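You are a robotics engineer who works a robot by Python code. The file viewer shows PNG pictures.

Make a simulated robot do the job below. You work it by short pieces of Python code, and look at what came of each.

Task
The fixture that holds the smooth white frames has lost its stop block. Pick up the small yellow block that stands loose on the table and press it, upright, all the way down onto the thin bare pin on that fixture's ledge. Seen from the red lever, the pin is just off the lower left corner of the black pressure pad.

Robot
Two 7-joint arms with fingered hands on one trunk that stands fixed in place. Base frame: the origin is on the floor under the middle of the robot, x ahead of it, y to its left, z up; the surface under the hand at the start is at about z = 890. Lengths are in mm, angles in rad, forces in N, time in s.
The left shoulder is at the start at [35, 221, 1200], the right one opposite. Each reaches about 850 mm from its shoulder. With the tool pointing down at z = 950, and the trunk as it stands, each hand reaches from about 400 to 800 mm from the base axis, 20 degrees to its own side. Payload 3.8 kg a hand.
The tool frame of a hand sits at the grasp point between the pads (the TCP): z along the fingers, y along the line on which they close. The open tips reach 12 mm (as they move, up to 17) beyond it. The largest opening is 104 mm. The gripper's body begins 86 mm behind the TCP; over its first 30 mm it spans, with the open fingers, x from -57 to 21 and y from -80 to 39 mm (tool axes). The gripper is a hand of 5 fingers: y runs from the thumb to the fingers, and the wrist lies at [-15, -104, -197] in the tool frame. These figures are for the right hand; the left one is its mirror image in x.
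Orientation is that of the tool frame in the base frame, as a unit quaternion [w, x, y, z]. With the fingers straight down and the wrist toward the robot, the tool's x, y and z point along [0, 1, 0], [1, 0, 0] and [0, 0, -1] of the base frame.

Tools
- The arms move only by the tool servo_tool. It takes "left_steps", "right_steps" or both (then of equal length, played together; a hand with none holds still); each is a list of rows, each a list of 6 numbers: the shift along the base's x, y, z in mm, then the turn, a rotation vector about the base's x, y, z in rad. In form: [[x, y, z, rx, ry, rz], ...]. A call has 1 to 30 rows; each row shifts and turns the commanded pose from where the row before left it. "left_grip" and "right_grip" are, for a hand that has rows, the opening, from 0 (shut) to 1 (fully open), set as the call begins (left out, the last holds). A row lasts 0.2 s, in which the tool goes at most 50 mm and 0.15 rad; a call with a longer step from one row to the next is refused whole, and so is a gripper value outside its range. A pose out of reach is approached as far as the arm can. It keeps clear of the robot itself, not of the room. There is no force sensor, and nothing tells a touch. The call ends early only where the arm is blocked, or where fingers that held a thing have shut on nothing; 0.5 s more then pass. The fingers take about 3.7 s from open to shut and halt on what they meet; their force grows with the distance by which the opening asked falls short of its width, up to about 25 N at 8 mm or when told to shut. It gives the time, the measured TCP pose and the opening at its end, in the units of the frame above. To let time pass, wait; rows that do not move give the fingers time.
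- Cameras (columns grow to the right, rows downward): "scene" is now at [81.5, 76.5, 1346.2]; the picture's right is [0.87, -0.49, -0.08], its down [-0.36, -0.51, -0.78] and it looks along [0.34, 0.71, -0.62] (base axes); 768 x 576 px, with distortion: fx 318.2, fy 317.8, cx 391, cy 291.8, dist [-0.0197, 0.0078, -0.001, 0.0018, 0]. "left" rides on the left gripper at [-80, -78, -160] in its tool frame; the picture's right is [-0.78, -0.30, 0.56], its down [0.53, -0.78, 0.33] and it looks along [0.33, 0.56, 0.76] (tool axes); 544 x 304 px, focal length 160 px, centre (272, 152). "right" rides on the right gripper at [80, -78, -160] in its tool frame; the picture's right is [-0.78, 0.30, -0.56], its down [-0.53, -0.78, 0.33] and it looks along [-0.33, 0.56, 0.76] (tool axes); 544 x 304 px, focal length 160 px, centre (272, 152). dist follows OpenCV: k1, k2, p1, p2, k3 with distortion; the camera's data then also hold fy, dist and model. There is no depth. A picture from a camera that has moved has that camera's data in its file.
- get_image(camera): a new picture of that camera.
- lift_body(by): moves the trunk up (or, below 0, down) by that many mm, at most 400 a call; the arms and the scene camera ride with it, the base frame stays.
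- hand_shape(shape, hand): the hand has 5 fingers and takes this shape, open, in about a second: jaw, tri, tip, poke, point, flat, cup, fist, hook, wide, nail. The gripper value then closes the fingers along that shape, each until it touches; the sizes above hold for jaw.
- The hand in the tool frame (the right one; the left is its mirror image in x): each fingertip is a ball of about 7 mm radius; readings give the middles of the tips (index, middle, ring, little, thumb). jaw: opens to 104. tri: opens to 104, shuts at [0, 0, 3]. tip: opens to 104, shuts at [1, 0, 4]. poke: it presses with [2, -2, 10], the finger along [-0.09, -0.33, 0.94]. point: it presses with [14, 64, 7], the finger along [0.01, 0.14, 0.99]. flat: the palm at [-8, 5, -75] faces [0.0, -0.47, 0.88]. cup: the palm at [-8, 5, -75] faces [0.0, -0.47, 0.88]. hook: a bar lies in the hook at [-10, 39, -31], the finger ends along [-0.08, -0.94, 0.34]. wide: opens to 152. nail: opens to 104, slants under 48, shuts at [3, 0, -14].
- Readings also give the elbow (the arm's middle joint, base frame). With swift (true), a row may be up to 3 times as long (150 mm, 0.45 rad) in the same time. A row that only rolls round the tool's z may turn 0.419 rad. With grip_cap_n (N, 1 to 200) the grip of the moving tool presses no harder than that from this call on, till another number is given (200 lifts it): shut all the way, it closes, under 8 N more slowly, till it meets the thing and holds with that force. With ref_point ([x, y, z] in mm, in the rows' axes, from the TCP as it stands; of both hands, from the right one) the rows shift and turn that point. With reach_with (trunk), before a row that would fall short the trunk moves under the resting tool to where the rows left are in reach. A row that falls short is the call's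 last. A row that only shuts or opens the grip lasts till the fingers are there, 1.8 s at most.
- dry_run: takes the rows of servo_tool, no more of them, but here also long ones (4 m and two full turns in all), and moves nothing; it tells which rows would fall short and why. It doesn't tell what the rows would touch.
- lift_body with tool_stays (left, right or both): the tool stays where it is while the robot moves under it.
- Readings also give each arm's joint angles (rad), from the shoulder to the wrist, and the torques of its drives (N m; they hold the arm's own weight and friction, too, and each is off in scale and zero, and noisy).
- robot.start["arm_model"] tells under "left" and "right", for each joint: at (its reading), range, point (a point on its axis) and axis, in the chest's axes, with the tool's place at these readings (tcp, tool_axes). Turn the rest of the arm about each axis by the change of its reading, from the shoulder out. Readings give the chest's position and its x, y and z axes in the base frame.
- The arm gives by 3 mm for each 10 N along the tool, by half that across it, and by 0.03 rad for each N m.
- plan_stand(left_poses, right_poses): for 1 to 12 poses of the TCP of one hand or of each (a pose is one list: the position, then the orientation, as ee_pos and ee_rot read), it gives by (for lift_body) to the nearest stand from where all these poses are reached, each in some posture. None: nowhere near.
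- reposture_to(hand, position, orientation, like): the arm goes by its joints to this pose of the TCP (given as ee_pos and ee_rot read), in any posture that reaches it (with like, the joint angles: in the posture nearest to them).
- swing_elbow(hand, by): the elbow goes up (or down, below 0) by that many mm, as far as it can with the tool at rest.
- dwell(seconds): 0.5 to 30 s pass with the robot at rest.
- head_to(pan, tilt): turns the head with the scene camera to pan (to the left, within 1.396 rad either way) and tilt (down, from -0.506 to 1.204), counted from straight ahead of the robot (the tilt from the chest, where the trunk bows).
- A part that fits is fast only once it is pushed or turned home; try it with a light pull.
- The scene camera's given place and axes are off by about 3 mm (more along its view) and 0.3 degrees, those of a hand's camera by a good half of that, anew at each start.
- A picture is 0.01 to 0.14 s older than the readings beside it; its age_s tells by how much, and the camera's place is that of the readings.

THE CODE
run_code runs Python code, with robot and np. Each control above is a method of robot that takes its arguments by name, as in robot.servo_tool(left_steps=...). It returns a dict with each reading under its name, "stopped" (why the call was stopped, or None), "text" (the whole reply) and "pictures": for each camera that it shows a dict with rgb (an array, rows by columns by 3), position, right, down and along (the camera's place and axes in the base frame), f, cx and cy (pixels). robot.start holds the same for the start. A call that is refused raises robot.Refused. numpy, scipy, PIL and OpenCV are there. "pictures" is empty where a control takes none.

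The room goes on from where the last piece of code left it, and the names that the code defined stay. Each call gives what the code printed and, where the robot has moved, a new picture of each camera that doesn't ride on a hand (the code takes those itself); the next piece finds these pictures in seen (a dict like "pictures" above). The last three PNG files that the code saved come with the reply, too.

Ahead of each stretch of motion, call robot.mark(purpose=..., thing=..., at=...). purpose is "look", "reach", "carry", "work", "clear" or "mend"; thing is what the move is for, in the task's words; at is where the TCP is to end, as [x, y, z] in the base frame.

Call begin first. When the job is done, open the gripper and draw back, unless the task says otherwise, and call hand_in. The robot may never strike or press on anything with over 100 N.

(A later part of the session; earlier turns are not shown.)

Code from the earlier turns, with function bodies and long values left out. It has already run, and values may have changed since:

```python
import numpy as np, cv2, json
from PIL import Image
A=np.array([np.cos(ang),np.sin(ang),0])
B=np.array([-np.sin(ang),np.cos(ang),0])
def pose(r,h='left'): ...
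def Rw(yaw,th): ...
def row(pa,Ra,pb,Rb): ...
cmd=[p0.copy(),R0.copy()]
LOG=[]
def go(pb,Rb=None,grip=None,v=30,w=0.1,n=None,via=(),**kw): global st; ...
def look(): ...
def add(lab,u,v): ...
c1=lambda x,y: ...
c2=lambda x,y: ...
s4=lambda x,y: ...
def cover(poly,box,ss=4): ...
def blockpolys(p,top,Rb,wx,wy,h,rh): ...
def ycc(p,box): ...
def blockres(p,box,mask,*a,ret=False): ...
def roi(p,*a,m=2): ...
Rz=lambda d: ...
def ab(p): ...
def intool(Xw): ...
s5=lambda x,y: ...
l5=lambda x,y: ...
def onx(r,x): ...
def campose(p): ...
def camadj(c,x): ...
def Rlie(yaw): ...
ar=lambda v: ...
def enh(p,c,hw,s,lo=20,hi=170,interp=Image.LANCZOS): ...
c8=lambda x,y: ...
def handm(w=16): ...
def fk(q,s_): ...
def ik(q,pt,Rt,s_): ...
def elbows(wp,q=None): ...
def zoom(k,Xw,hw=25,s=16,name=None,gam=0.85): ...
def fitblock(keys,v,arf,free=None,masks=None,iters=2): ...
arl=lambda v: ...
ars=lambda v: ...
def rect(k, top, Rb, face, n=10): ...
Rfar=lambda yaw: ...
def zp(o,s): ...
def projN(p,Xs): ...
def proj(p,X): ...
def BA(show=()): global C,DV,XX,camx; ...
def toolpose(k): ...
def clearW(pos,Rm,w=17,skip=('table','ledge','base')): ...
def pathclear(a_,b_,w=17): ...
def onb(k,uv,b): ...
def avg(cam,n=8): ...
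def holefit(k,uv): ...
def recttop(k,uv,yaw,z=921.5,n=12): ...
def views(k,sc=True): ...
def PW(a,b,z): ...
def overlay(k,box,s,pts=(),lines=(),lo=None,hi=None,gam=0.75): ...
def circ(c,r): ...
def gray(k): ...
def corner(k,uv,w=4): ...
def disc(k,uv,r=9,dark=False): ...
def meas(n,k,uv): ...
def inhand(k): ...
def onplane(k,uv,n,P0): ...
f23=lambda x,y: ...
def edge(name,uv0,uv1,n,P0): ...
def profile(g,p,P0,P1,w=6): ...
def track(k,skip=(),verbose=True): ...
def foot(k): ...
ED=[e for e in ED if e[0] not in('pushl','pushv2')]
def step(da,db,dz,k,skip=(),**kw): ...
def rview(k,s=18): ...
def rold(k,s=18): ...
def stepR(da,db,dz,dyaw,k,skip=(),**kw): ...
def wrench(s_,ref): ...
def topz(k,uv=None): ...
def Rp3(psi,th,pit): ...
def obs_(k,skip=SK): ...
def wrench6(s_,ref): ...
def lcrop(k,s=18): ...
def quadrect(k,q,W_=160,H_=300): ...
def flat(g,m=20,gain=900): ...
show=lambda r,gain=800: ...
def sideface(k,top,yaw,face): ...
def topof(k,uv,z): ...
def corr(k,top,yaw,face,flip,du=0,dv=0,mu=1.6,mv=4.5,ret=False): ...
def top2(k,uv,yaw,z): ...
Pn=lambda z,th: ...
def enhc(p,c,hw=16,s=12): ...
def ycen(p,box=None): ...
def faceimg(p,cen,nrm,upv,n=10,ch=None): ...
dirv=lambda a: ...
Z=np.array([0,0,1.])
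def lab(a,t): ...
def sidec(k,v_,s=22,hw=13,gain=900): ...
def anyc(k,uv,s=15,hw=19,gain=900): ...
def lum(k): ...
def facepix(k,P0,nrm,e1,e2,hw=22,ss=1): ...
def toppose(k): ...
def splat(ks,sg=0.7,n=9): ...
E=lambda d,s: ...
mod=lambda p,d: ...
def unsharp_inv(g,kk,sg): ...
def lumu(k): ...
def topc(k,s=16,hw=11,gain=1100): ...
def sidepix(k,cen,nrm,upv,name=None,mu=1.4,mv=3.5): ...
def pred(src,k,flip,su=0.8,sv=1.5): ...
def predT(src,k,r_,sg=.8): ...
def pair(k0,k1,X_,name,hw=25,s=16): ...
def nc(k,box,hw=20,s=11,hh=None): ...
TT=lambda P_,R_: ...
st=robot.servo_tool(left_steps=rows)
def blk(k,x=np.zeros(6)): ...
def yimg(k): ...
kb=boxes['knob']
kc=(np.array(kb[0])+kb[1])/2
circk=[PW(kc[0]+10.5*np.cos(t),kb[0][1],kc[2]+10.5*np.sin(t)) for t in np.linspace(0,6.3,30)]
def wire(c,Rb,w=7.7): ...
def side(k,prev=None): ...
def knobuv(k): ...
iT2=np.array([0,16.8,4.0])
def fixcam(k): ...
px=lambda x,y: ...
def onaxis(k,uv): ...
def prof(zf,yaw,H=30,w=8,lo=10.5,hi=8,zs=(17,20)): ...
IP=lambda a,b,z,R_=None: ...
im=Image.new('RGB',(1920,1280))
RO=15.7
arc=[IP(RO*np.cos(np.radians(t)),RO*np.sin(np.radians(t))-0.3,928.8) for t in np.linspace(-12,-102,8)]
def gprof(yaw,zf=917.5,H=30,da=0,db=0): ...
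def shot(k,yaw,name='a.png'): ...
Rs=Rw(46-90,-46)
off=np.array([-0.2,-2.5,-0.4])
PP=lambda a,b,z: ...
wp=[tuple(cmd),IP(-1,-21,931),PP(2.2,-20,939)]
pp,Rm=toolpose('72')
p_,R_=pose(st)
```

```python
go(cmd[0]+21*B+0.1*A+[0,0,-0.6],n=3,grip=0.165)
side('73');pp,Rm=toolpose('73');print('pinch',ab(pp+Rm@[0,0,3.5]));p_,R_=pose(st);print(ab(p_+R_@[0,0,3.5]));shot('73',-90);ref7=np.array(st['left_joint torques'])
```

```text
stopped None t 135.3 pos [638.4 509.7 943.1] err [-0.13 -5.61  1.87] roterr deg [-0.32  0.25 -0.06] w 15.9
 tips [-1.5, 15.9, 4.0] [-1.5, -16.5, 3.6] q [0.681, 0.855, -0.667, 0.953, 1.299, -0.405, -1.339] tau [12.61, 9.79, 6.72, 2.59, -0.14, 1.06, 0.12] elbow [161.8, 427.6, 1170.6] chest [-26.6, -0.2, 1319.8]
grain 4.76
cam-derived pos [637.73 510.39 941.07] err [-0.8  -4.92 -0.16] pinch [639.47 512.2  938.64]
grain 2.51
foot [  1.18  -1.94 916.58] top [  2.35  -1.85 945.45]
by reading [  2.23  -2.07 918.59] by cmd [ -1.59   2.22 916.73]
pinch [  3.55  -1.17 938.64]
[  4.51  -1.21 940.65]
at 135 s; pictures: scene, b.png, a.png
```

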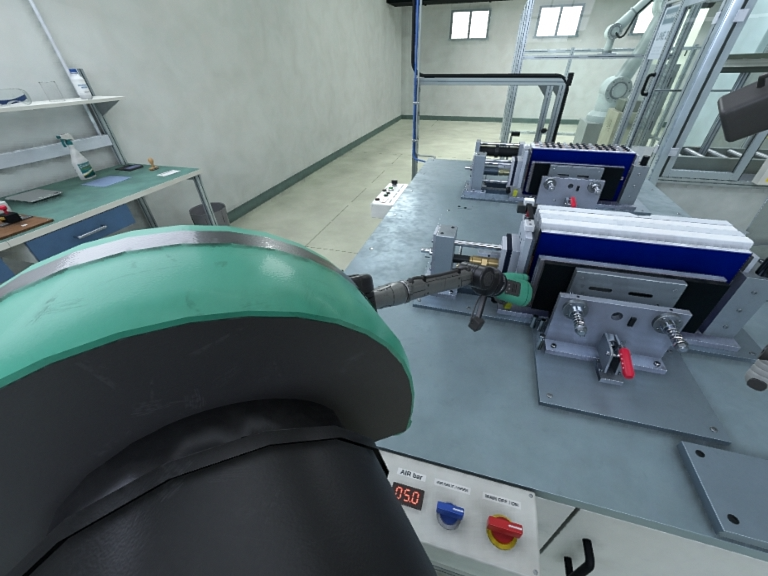

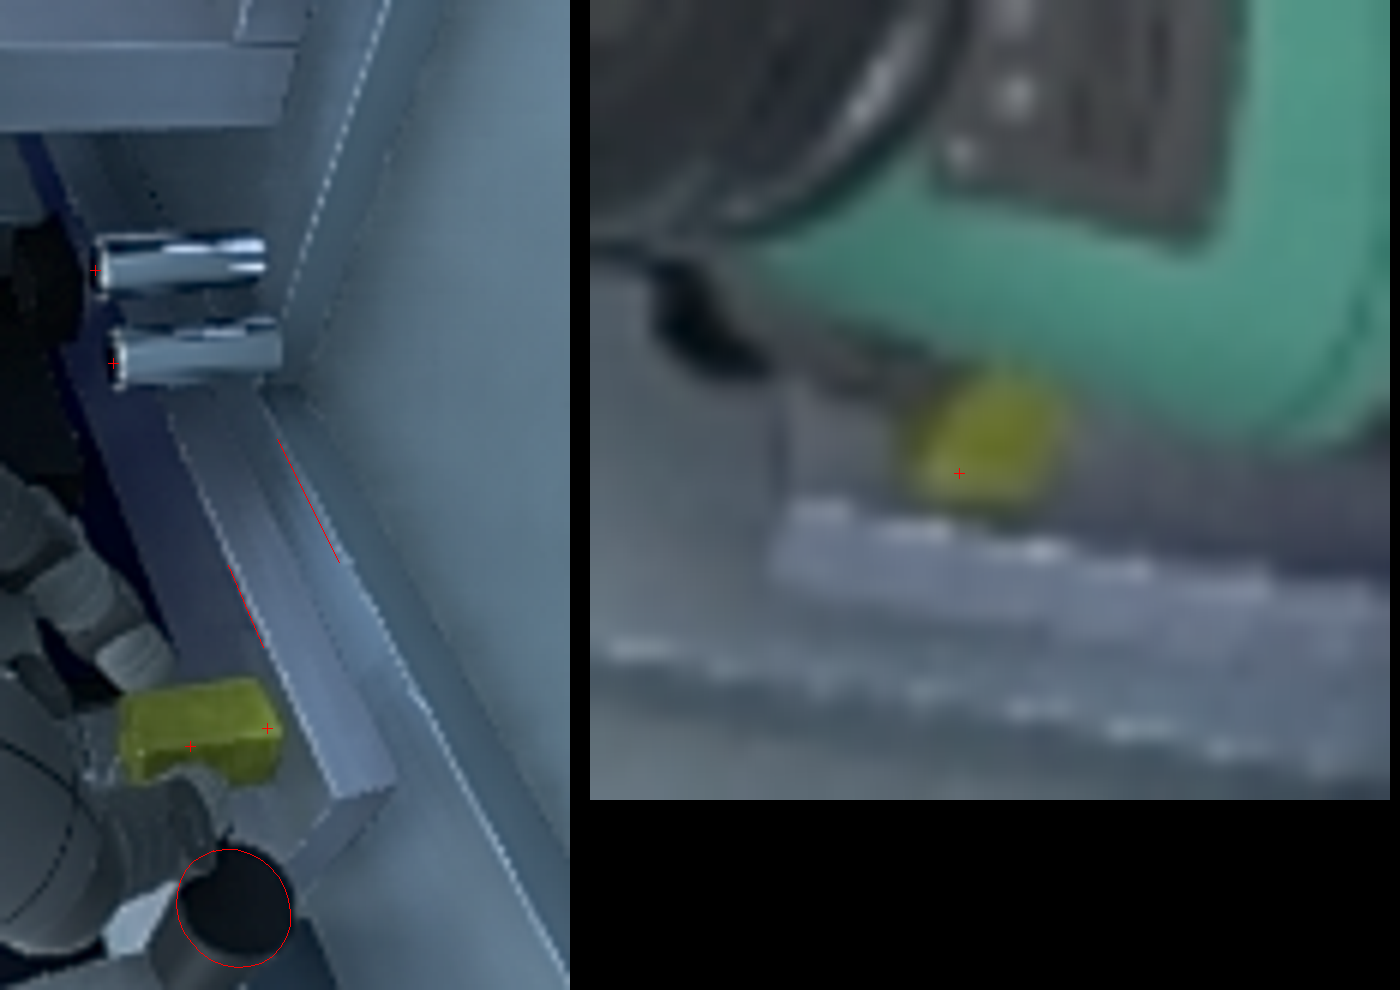

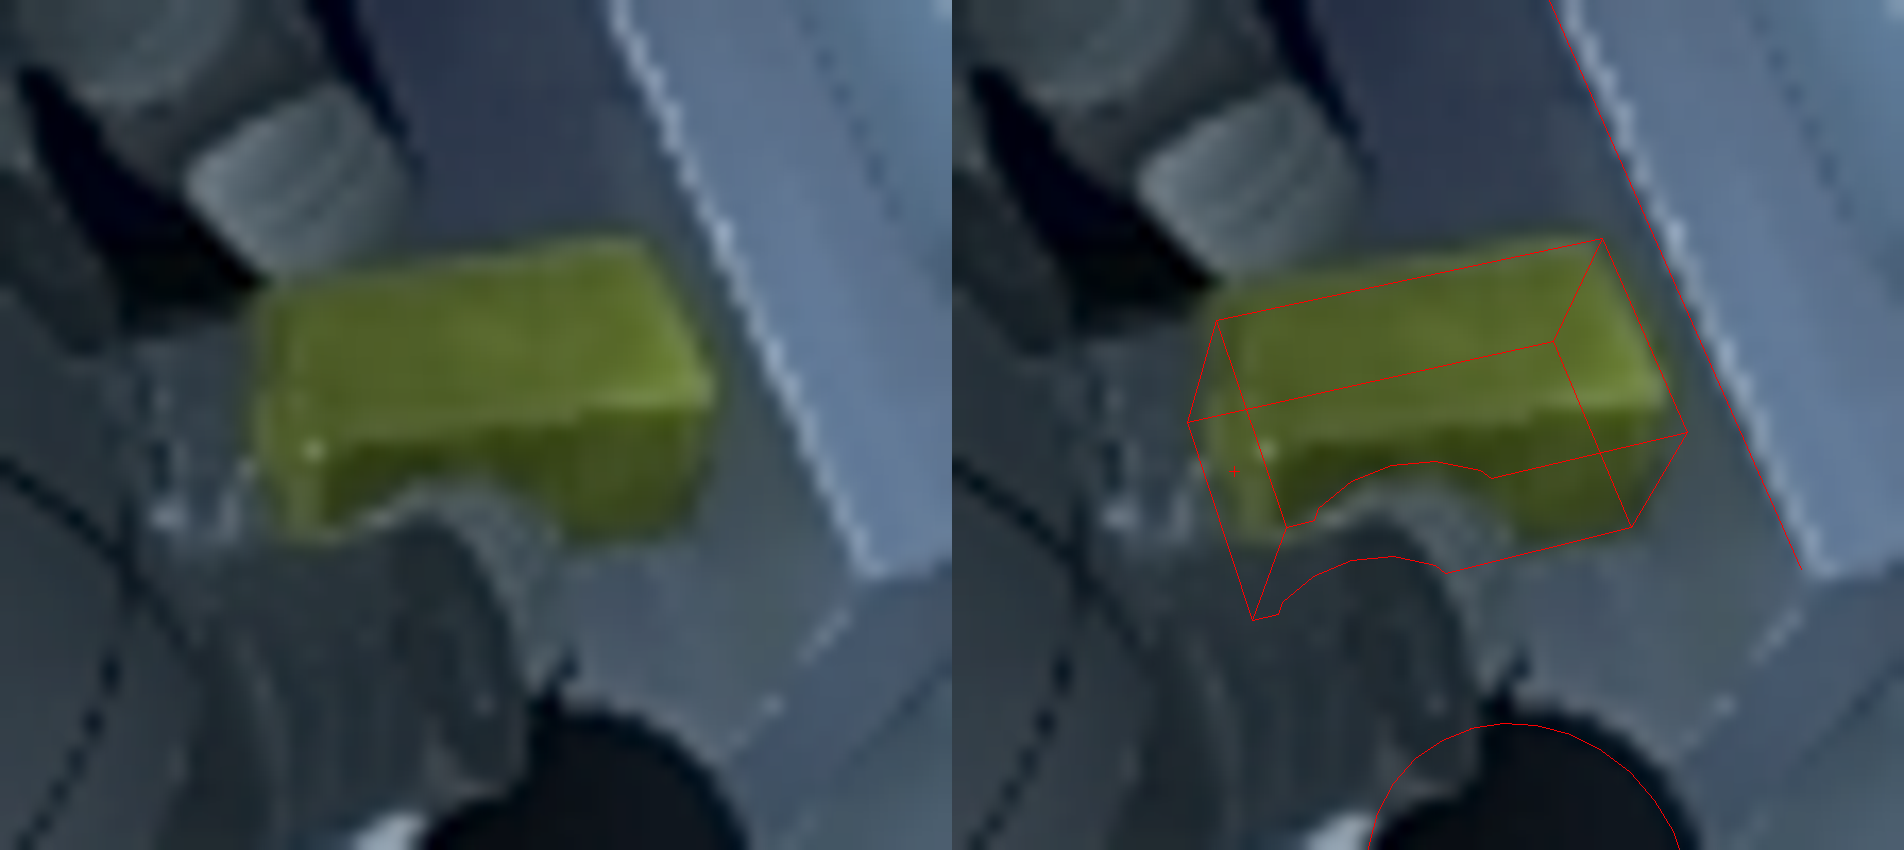

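```python
pc_=cmd[0]+Rs@[0,0,3.5]-1.7*A+0.3*B+[0,0,3.0];Rs=Rw(46-88.5,-46)
robot.mark(purpose="reach",thing="yellow block on the pin",at=[float(x) for x in TT(pc_,Rs)[0]])
go(*TT(pc_,Rs),n=1)
st=robot.servo_tool(left_steps=[[0,0,0,0,0,0]],left_grip=0.0,grip_cap_n=9);LOG.append(st);print(st['stopped'],st['time_s'],st['left_grip_width'],st['left_fingertips'][0],st['left_fingertips'][4],st['left_joint torques'])
side('74');pp,Rm=toolpose('74');print('pinch',ab(pp+Rm@[0,0,3.5]));p_,R_=pose(st);print(ab(p_+R_@[0,0,3.5]));shot('74',-90);ref7=np.array(st['left_joint torques'])
```

```text
stopped None t 136.4 pos [638.6 512.5 945.9] err [ 1.03 -4.16  1.67] roterr deg [-0.47 -0.11 -0.16] w 17.7
 tips [-1.5, 15.9, 4.0] [1.7, -14.9, 1.6] q [0.672, 0.867, -0.67, 0.976, 1.236, -0.391, -1.246] tau [11.38, 11.3, 7.12, 1.77, -0.05, 0.9, 0.04] elbow [157.7, 433.0, 1171.7] chest [-26.2, -0.3, 1320.4]
None 138.3 14.2 [-0.5, 13.7, 4.6] [-0.1, -13.0, 1.2] [12.71, 9.46, 6.42, 2.78, -0.02, 0.88, 0.12]
grain 6.06
cam-derived pos [637.1  512.41 945.18] err [-0.47 -4.25  0.95] pinch [638.78 514.26 942.74]
grain 4.39
foot [ -0.69  -1.03 920.68] top [  0.43  -0.87 949.55]
by reading [ -1.73   0.67 921.59] by cmd [ -3.27   2.46 919.73]
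pinch [  1.62  -0.16 942.74]
[  0.6    1.62 943.65]
at 138 s; pictures: scene, b.png, a.png
```

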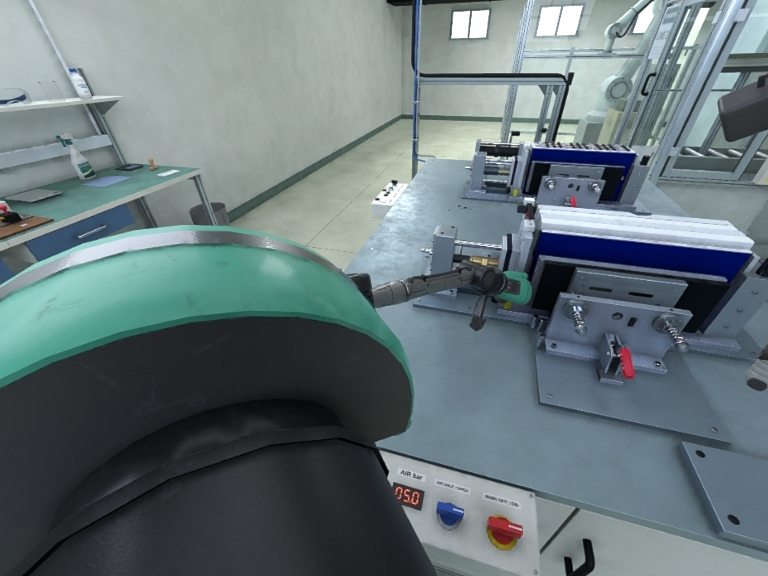

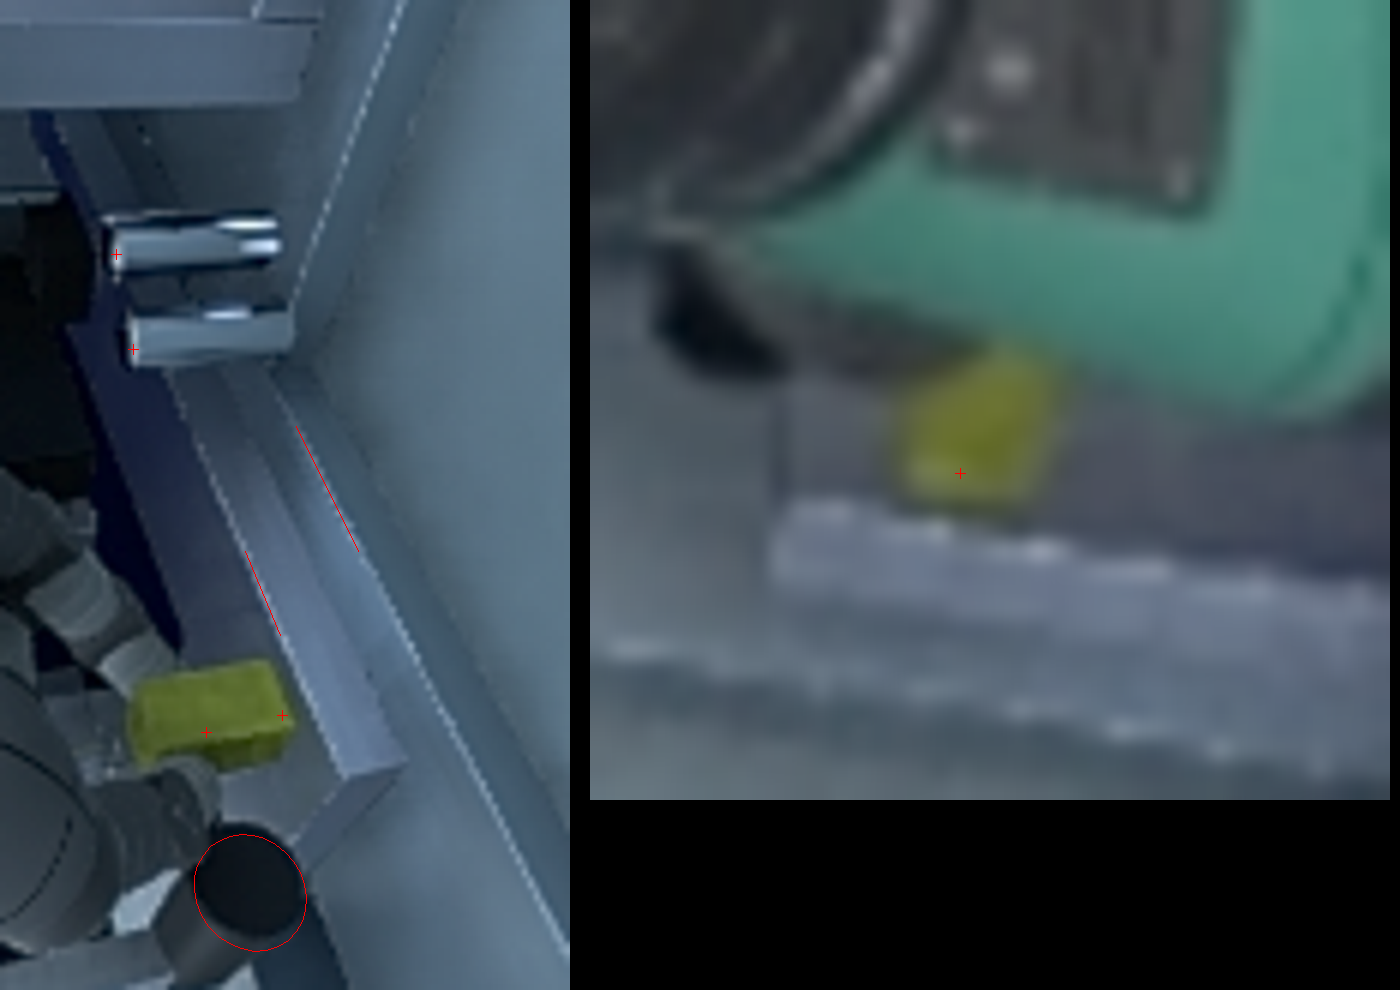

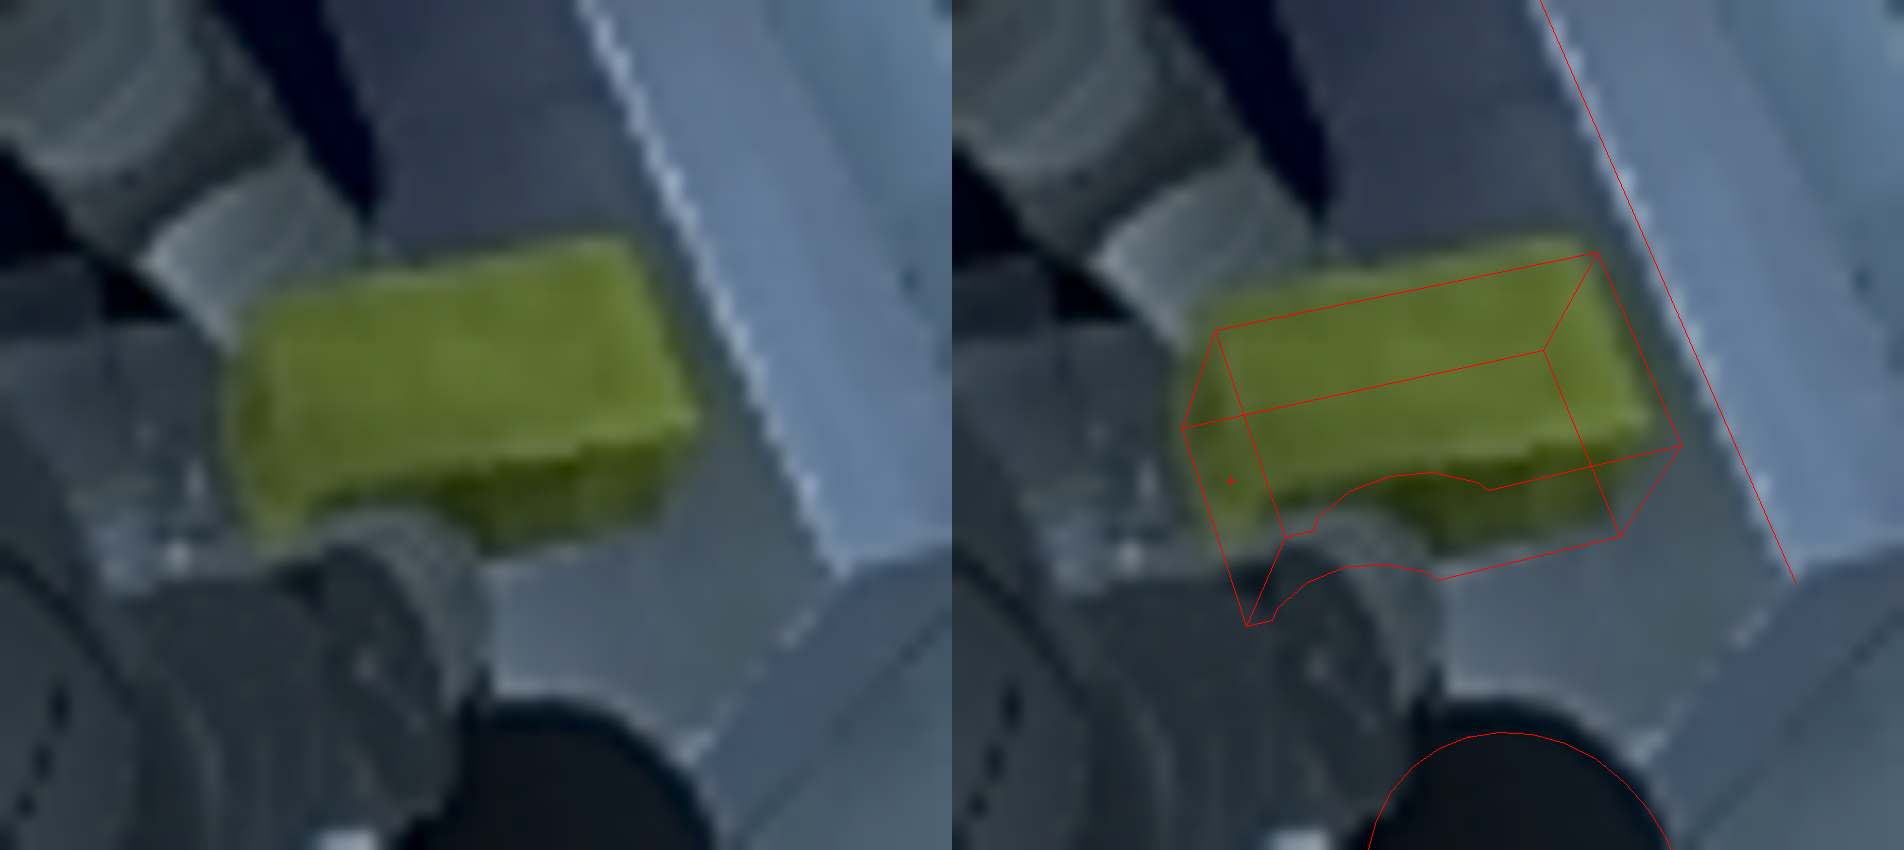

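```python
neutral=cmd[0]+0.5*A
robot.mark(purpose="work",thing="press the yellow block home on the pin",at=[float(x) for x in neutral+[0,0,-2]])
go(neutral+[0,0,-8],n=3,grip=0.0,grip_cap_n=11)
side('75');pp,Rm=toolpose('75');print('pinch',ab(pp+Rm@[0,0,3.5]));p_,R_=pose(st);print(ab(p_+R_@[0,0,3.5]),wrench(st,ref7));shot('75',-90)
```

```text
stopped None t 139.3 pos [637.9 514.2 943.9] err [-0.03 -2.11  7.67] roterr deg [-0.04 -0.53  0.21] w 13.1
 tips [-0.5, 13.7, 4.6] [2.2, -13.5, 2.0] q [0.675, 0.855, -0.67, 0.956, 1.237, -0.38, -1.264] tau [6.94, 7.17, 3.74, 1.53, 0.11, -0.11, 0.27] elbow [158.4, 428.9, 1169.5] chest [-27.8, 0.3, 1319.0]
grain 3.7
cam-derived pos [636.07 512.85 942.64] err [-1.86 -3.46  6.41] pinch [637.79 514.71 940.23]
grain 3.12
foot [ -1.55  -1.17 918.14] top [ -0.65  -1.31 947.02]
by reading [ -1.16   1.06 919.39] by cmd [ -2.77   2.46 911.73]
pinch [  0.59  -0.53 940.23]
[  0.96   1.71 941.48] [ 2.98 -0.11 -8.77]
at 139 s; pictures: scene, b.png, a.png
```

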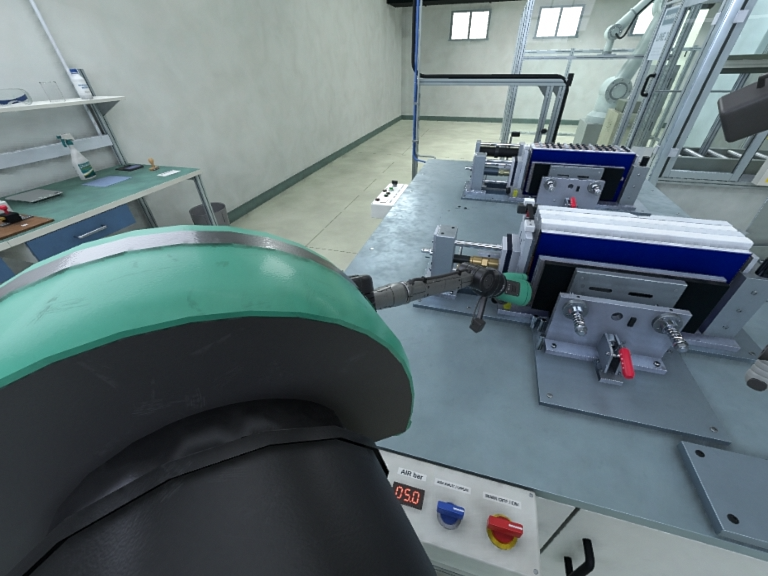

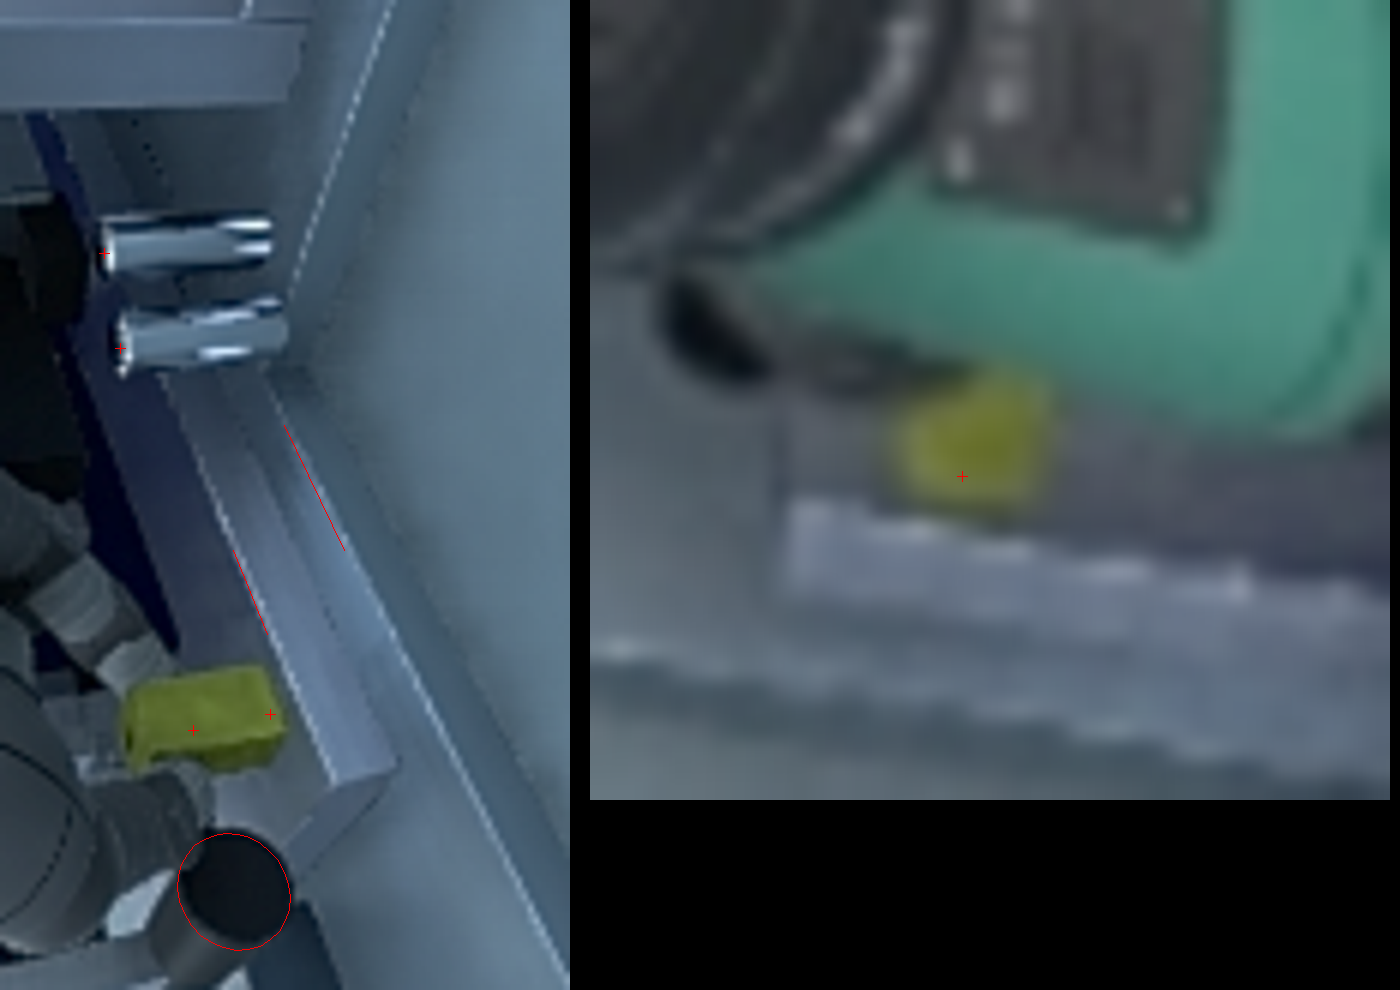

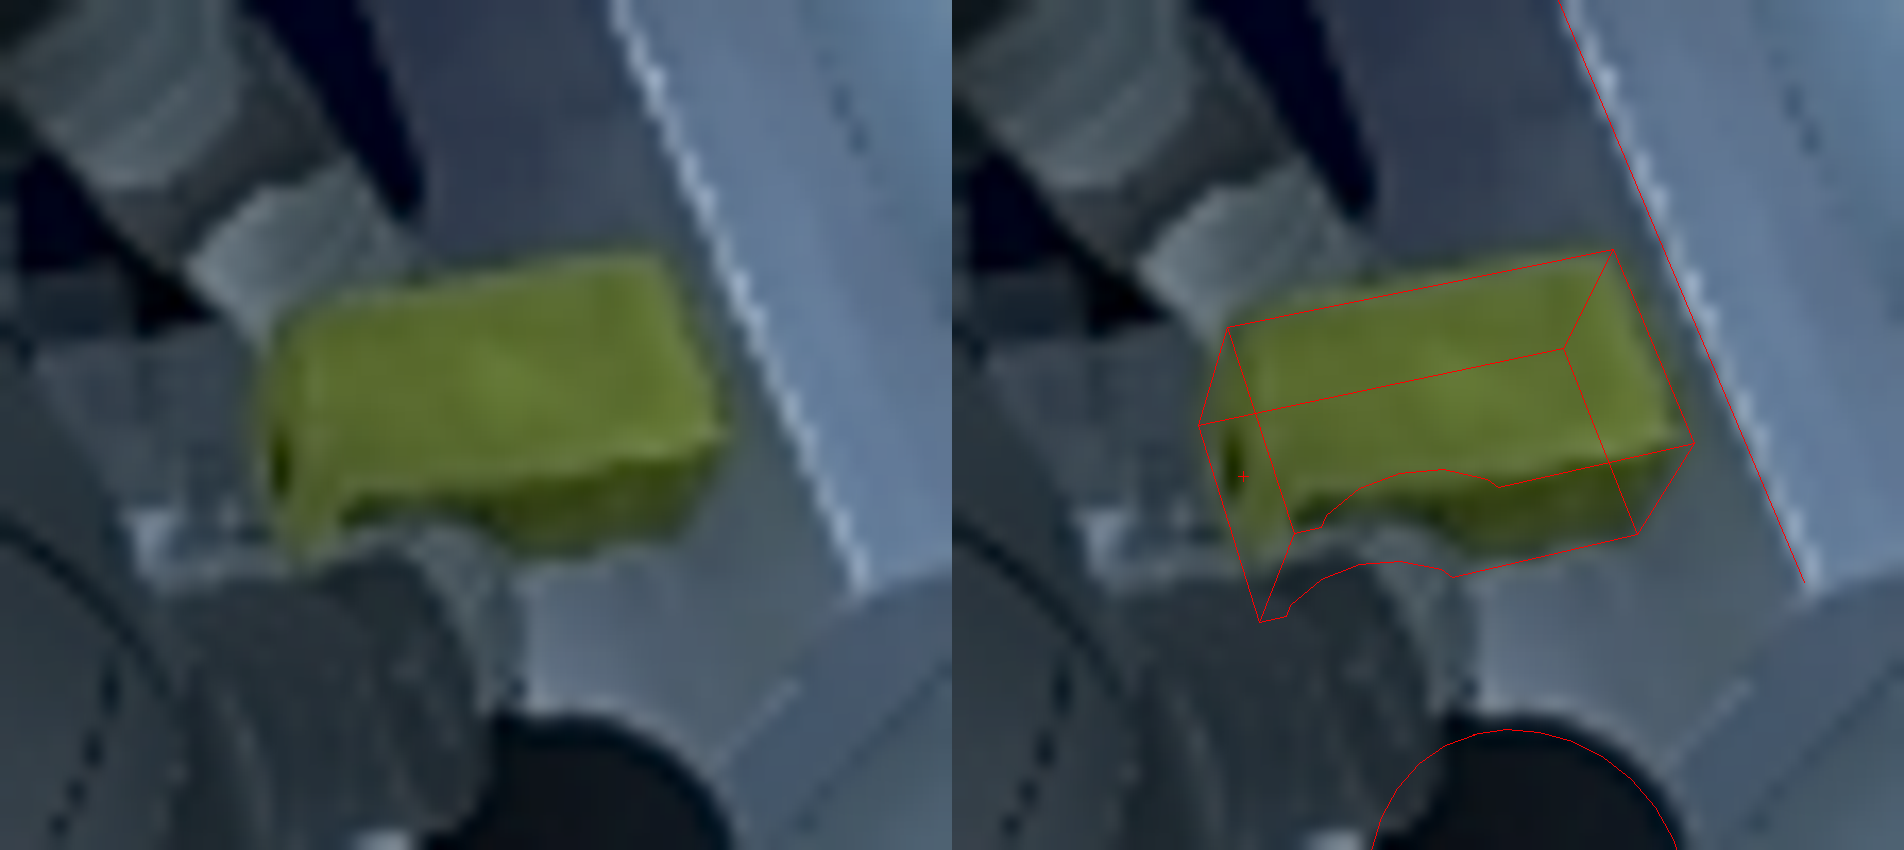

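```python
robot.mark(purpose="work",thing="light pull on the yellow block to check the fit",at=[float(x) for x in neutral+[0,0,3.5]])
go(neutral+[0,0,3.5],n=4)
side('76');pp,Rm=toolpose('76');print('pinch',ab(pp+Rm@[0,0,3.5]));p_,R_=pose(st);print(ab(p_+R_@[0,0,3.5]),wrench(st,ref7))
im=Image.new('RGB',(1920,600))
for i,k in enumerate(('74','75','76')): im.paste(overlay(k,(258,150,322,210),10),(640*i,0))
im.save('c.png');shot('76',-90)
```

```text
stopped None t 140.6 pos [639.3 512.4 947.9] err [ 1.37 -3.91  0.17] roterr deg [-0.08  0.06  0.  ] w 12.9
 tips [-0.5, 13.7, 4.6] [1.2, -12.6, 1.9] q [0.677, 0.869, -0.67, 0.983, 1.211, -0.401, -1.225] tau [12.74, 9.67, 6.87, 3.7, 0.02, 0.98, 0.11] elbow [155.0, 430.4, 1173.7] chest [-26.9, -0.2, 1318.4]
grain 3.09
cam-derived pos [637.68 513.92 948.65] err [-0.24 -2.4   0.92] pinch [639.38 515.77 946.22]
grain 3.28
foot [ -1.26   0.56 924.15] top [ -0.2    0.6  953.03]
by reading [  0.94   0.56 923.4 ] by cmd [ -2.77   2.46 923.23]
pinch [  0.99   1.34 946.22]
[  3.21   1.37 945.46] [-1.66 -1.    2.26]
at 141 s; pictures: scene, b.png, c.png, a.png
```

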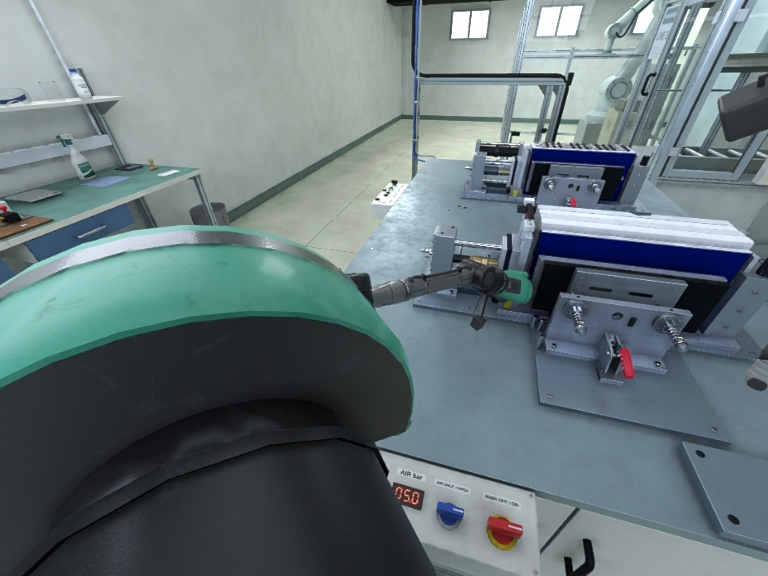

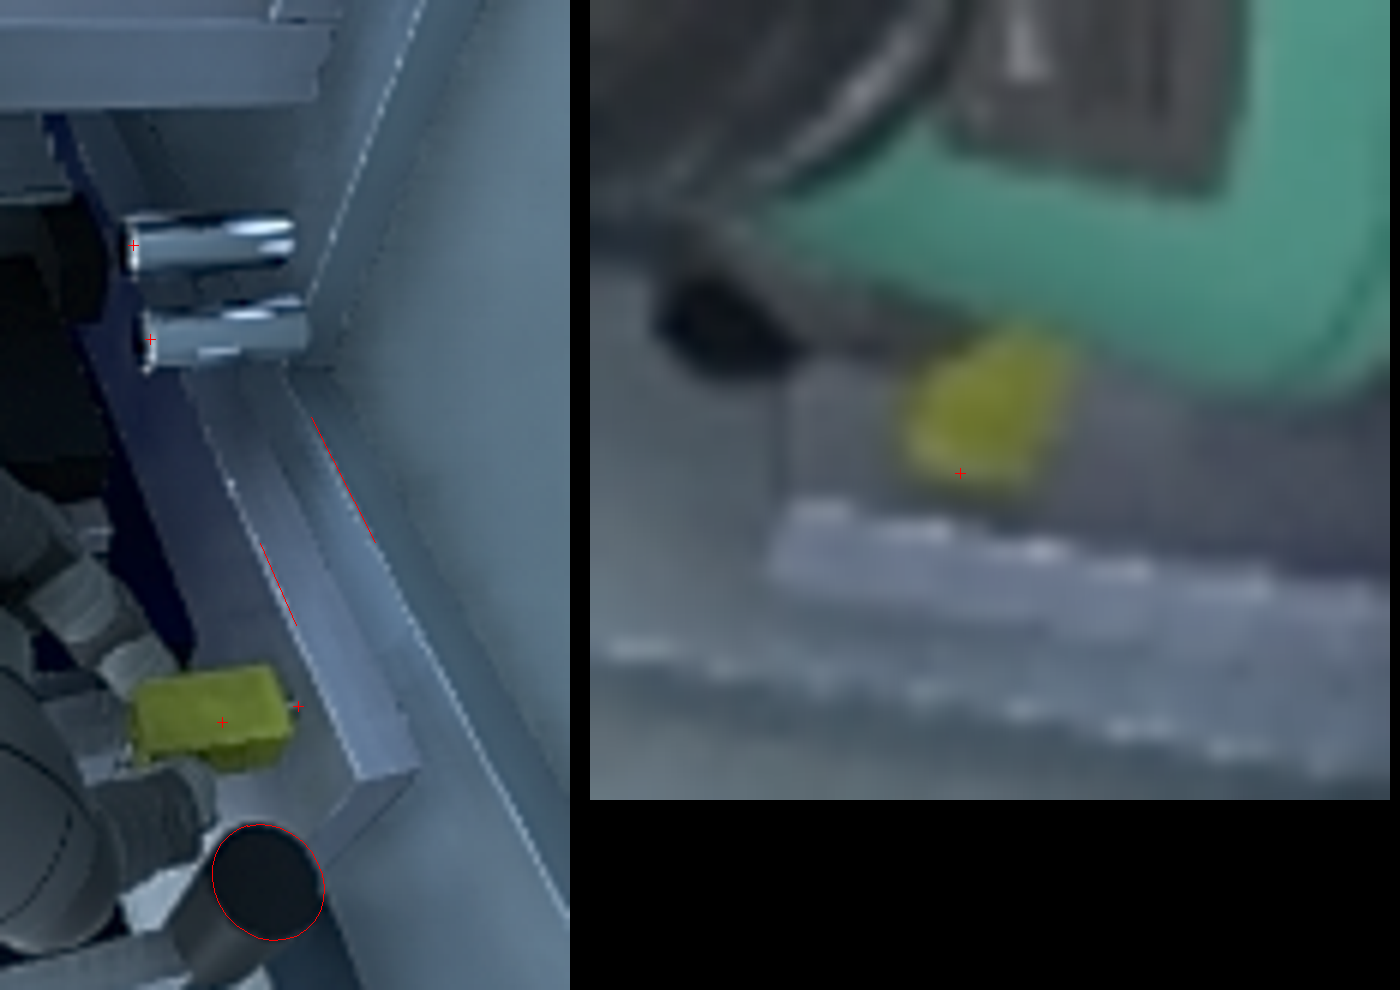

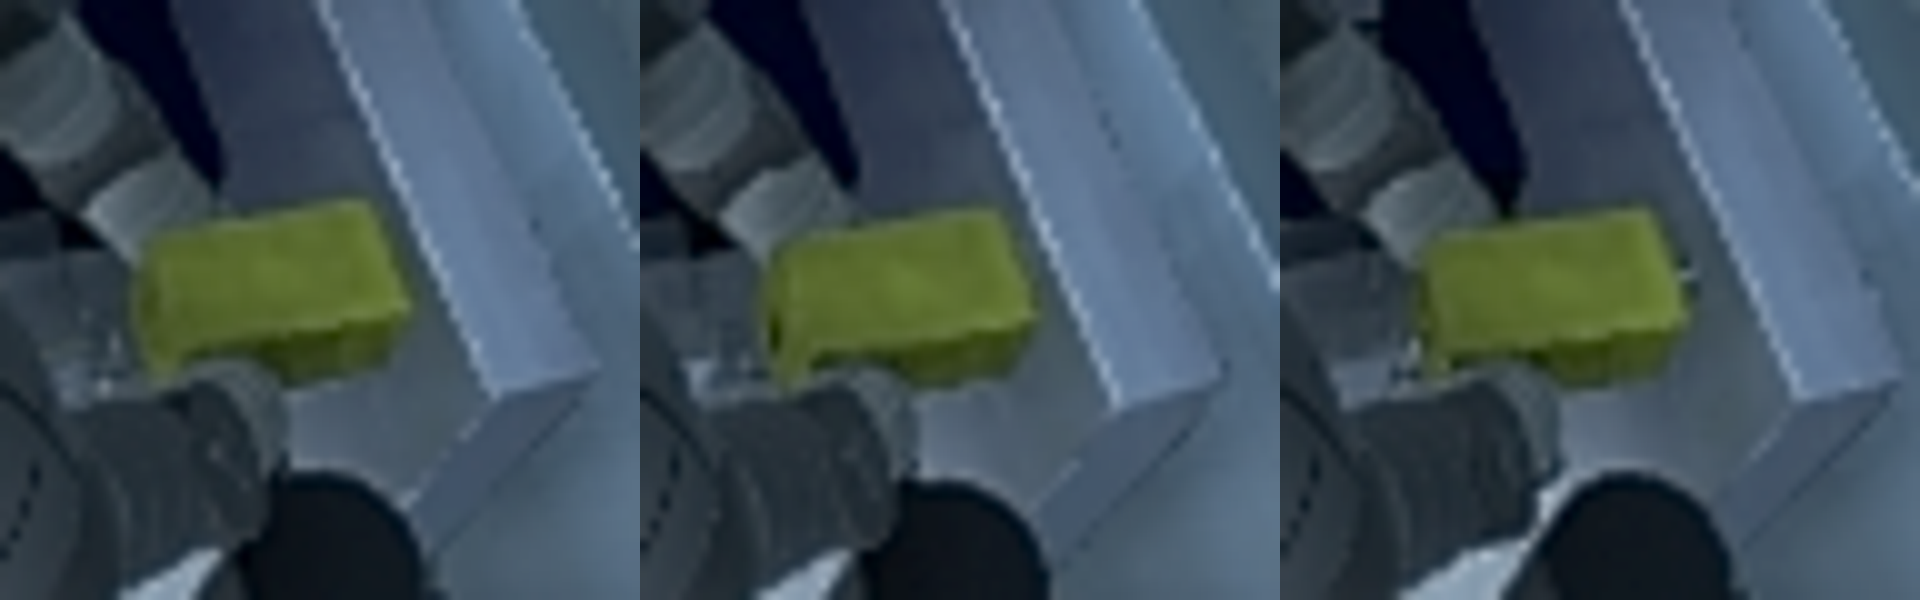

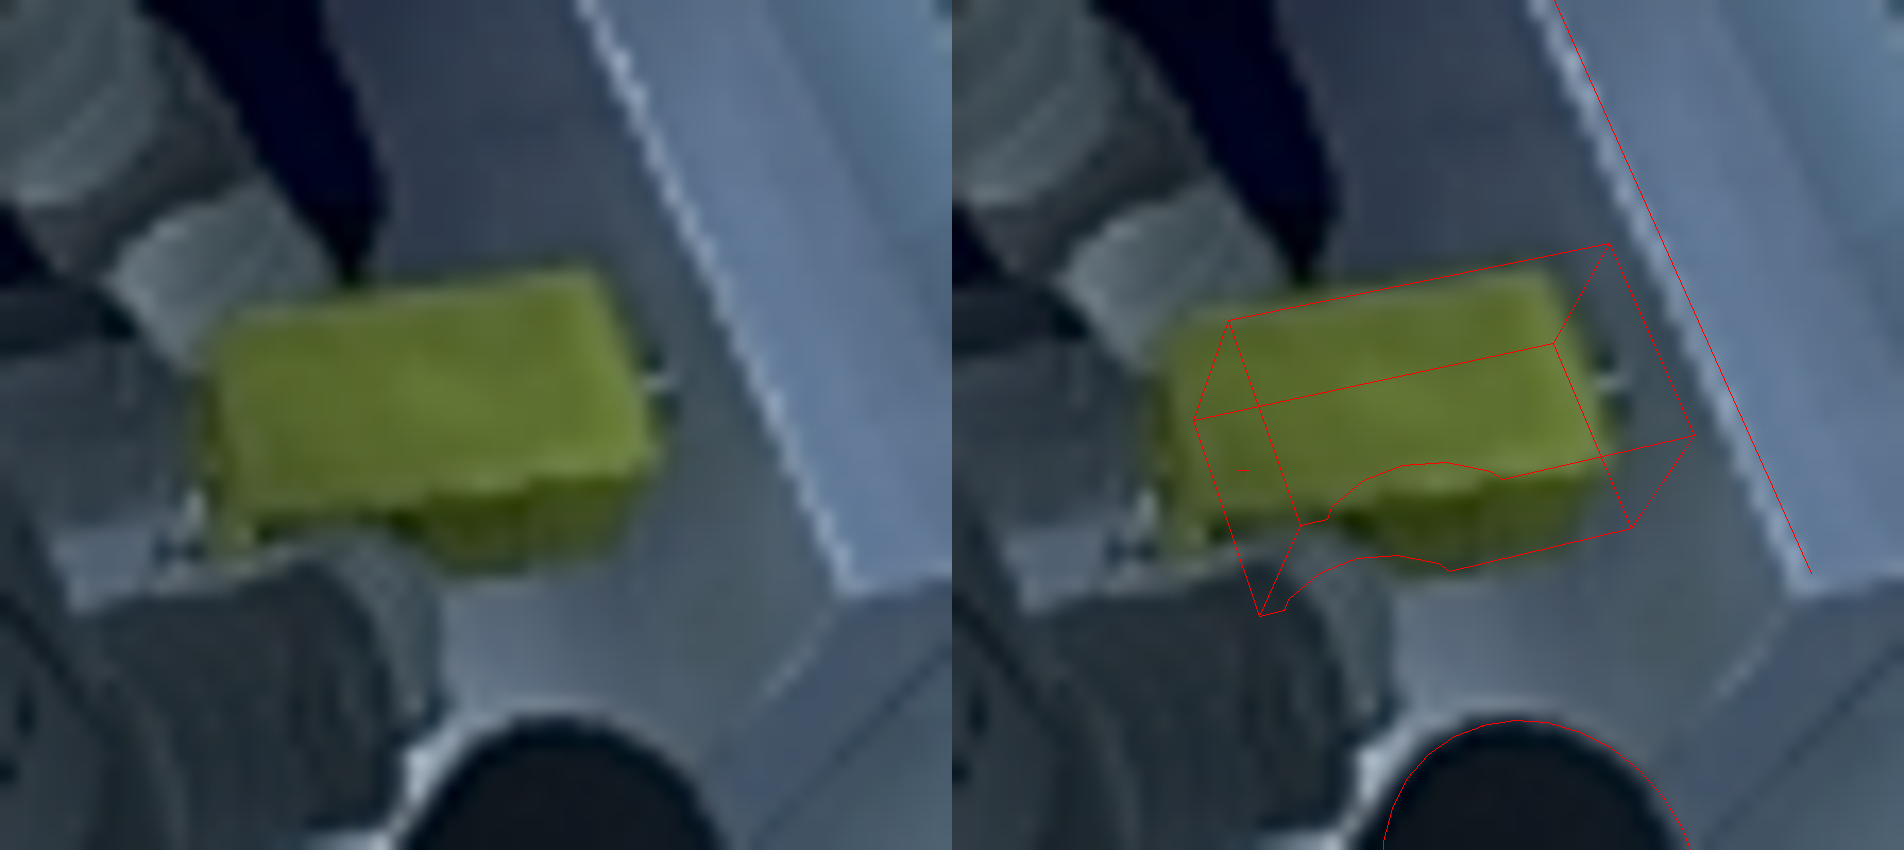

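```python
tg=cmd[0]+[0,0,17.5]
robot.mark(purpose="work",thing="lift the yellow block clear of the pin to press it home again",at=[float(x) for x in tg])
go(tg,n=3)
side('77');pp,Rm=toolpose('77');print('pinch',ab(pp+Rm@[0,0,3.5]));p_,R_=pose(st);print(ab(p_+R_@[0,0,3.5]),wrench(st,ref7),knobuv('77'))
im=Image.new('RGB',(1920,600))
for i,k in enumerate(('65','76','77')): im.paste(overlay(k,(258,150,322,210),10),(640*i,0))
im.save('c.png')
```

```text
stopped None t 141.7 pos [636.3 513.6 966.4] err [-1.63 -2.71  1.17] roterr deg [-0.08  0.06  0.  ] w 13.0
 tips [-0.5, 13.7, 4.6] [-0.4, -13.3, 2.6] q [0.674, 0.904, -0.663, 1.044, 1.168, -0.433, -1.157] tau [12.6, 9.42, 7.0, 3.29, 0.09, 0.98, 0.14] elbow [152.5, 436.9, 1181.3] chest [-26.9, 0.0, 1318.4]
grain 3.77
cam-derived pos [636.53 514.48 966.51] err [-1.39 -1.84  1.28] pinch [638.23 516.34 964.08]
grain 3.07
foot [ -2.5    0.18 942.01] top [ -1.42   0.2  970.89]
by reading [ -2.05  -0.66 941.9 ] by cmd [ -2.77   2.46 940.73]
pinch [ -0.23   0.95 964.08]
[  0.22   0.15 963.96] [-1.18 -0.88  1.64] [-1.45  0.21  0.06]
at 142 s; pictures: scene, a.png, b.png, c.png
```

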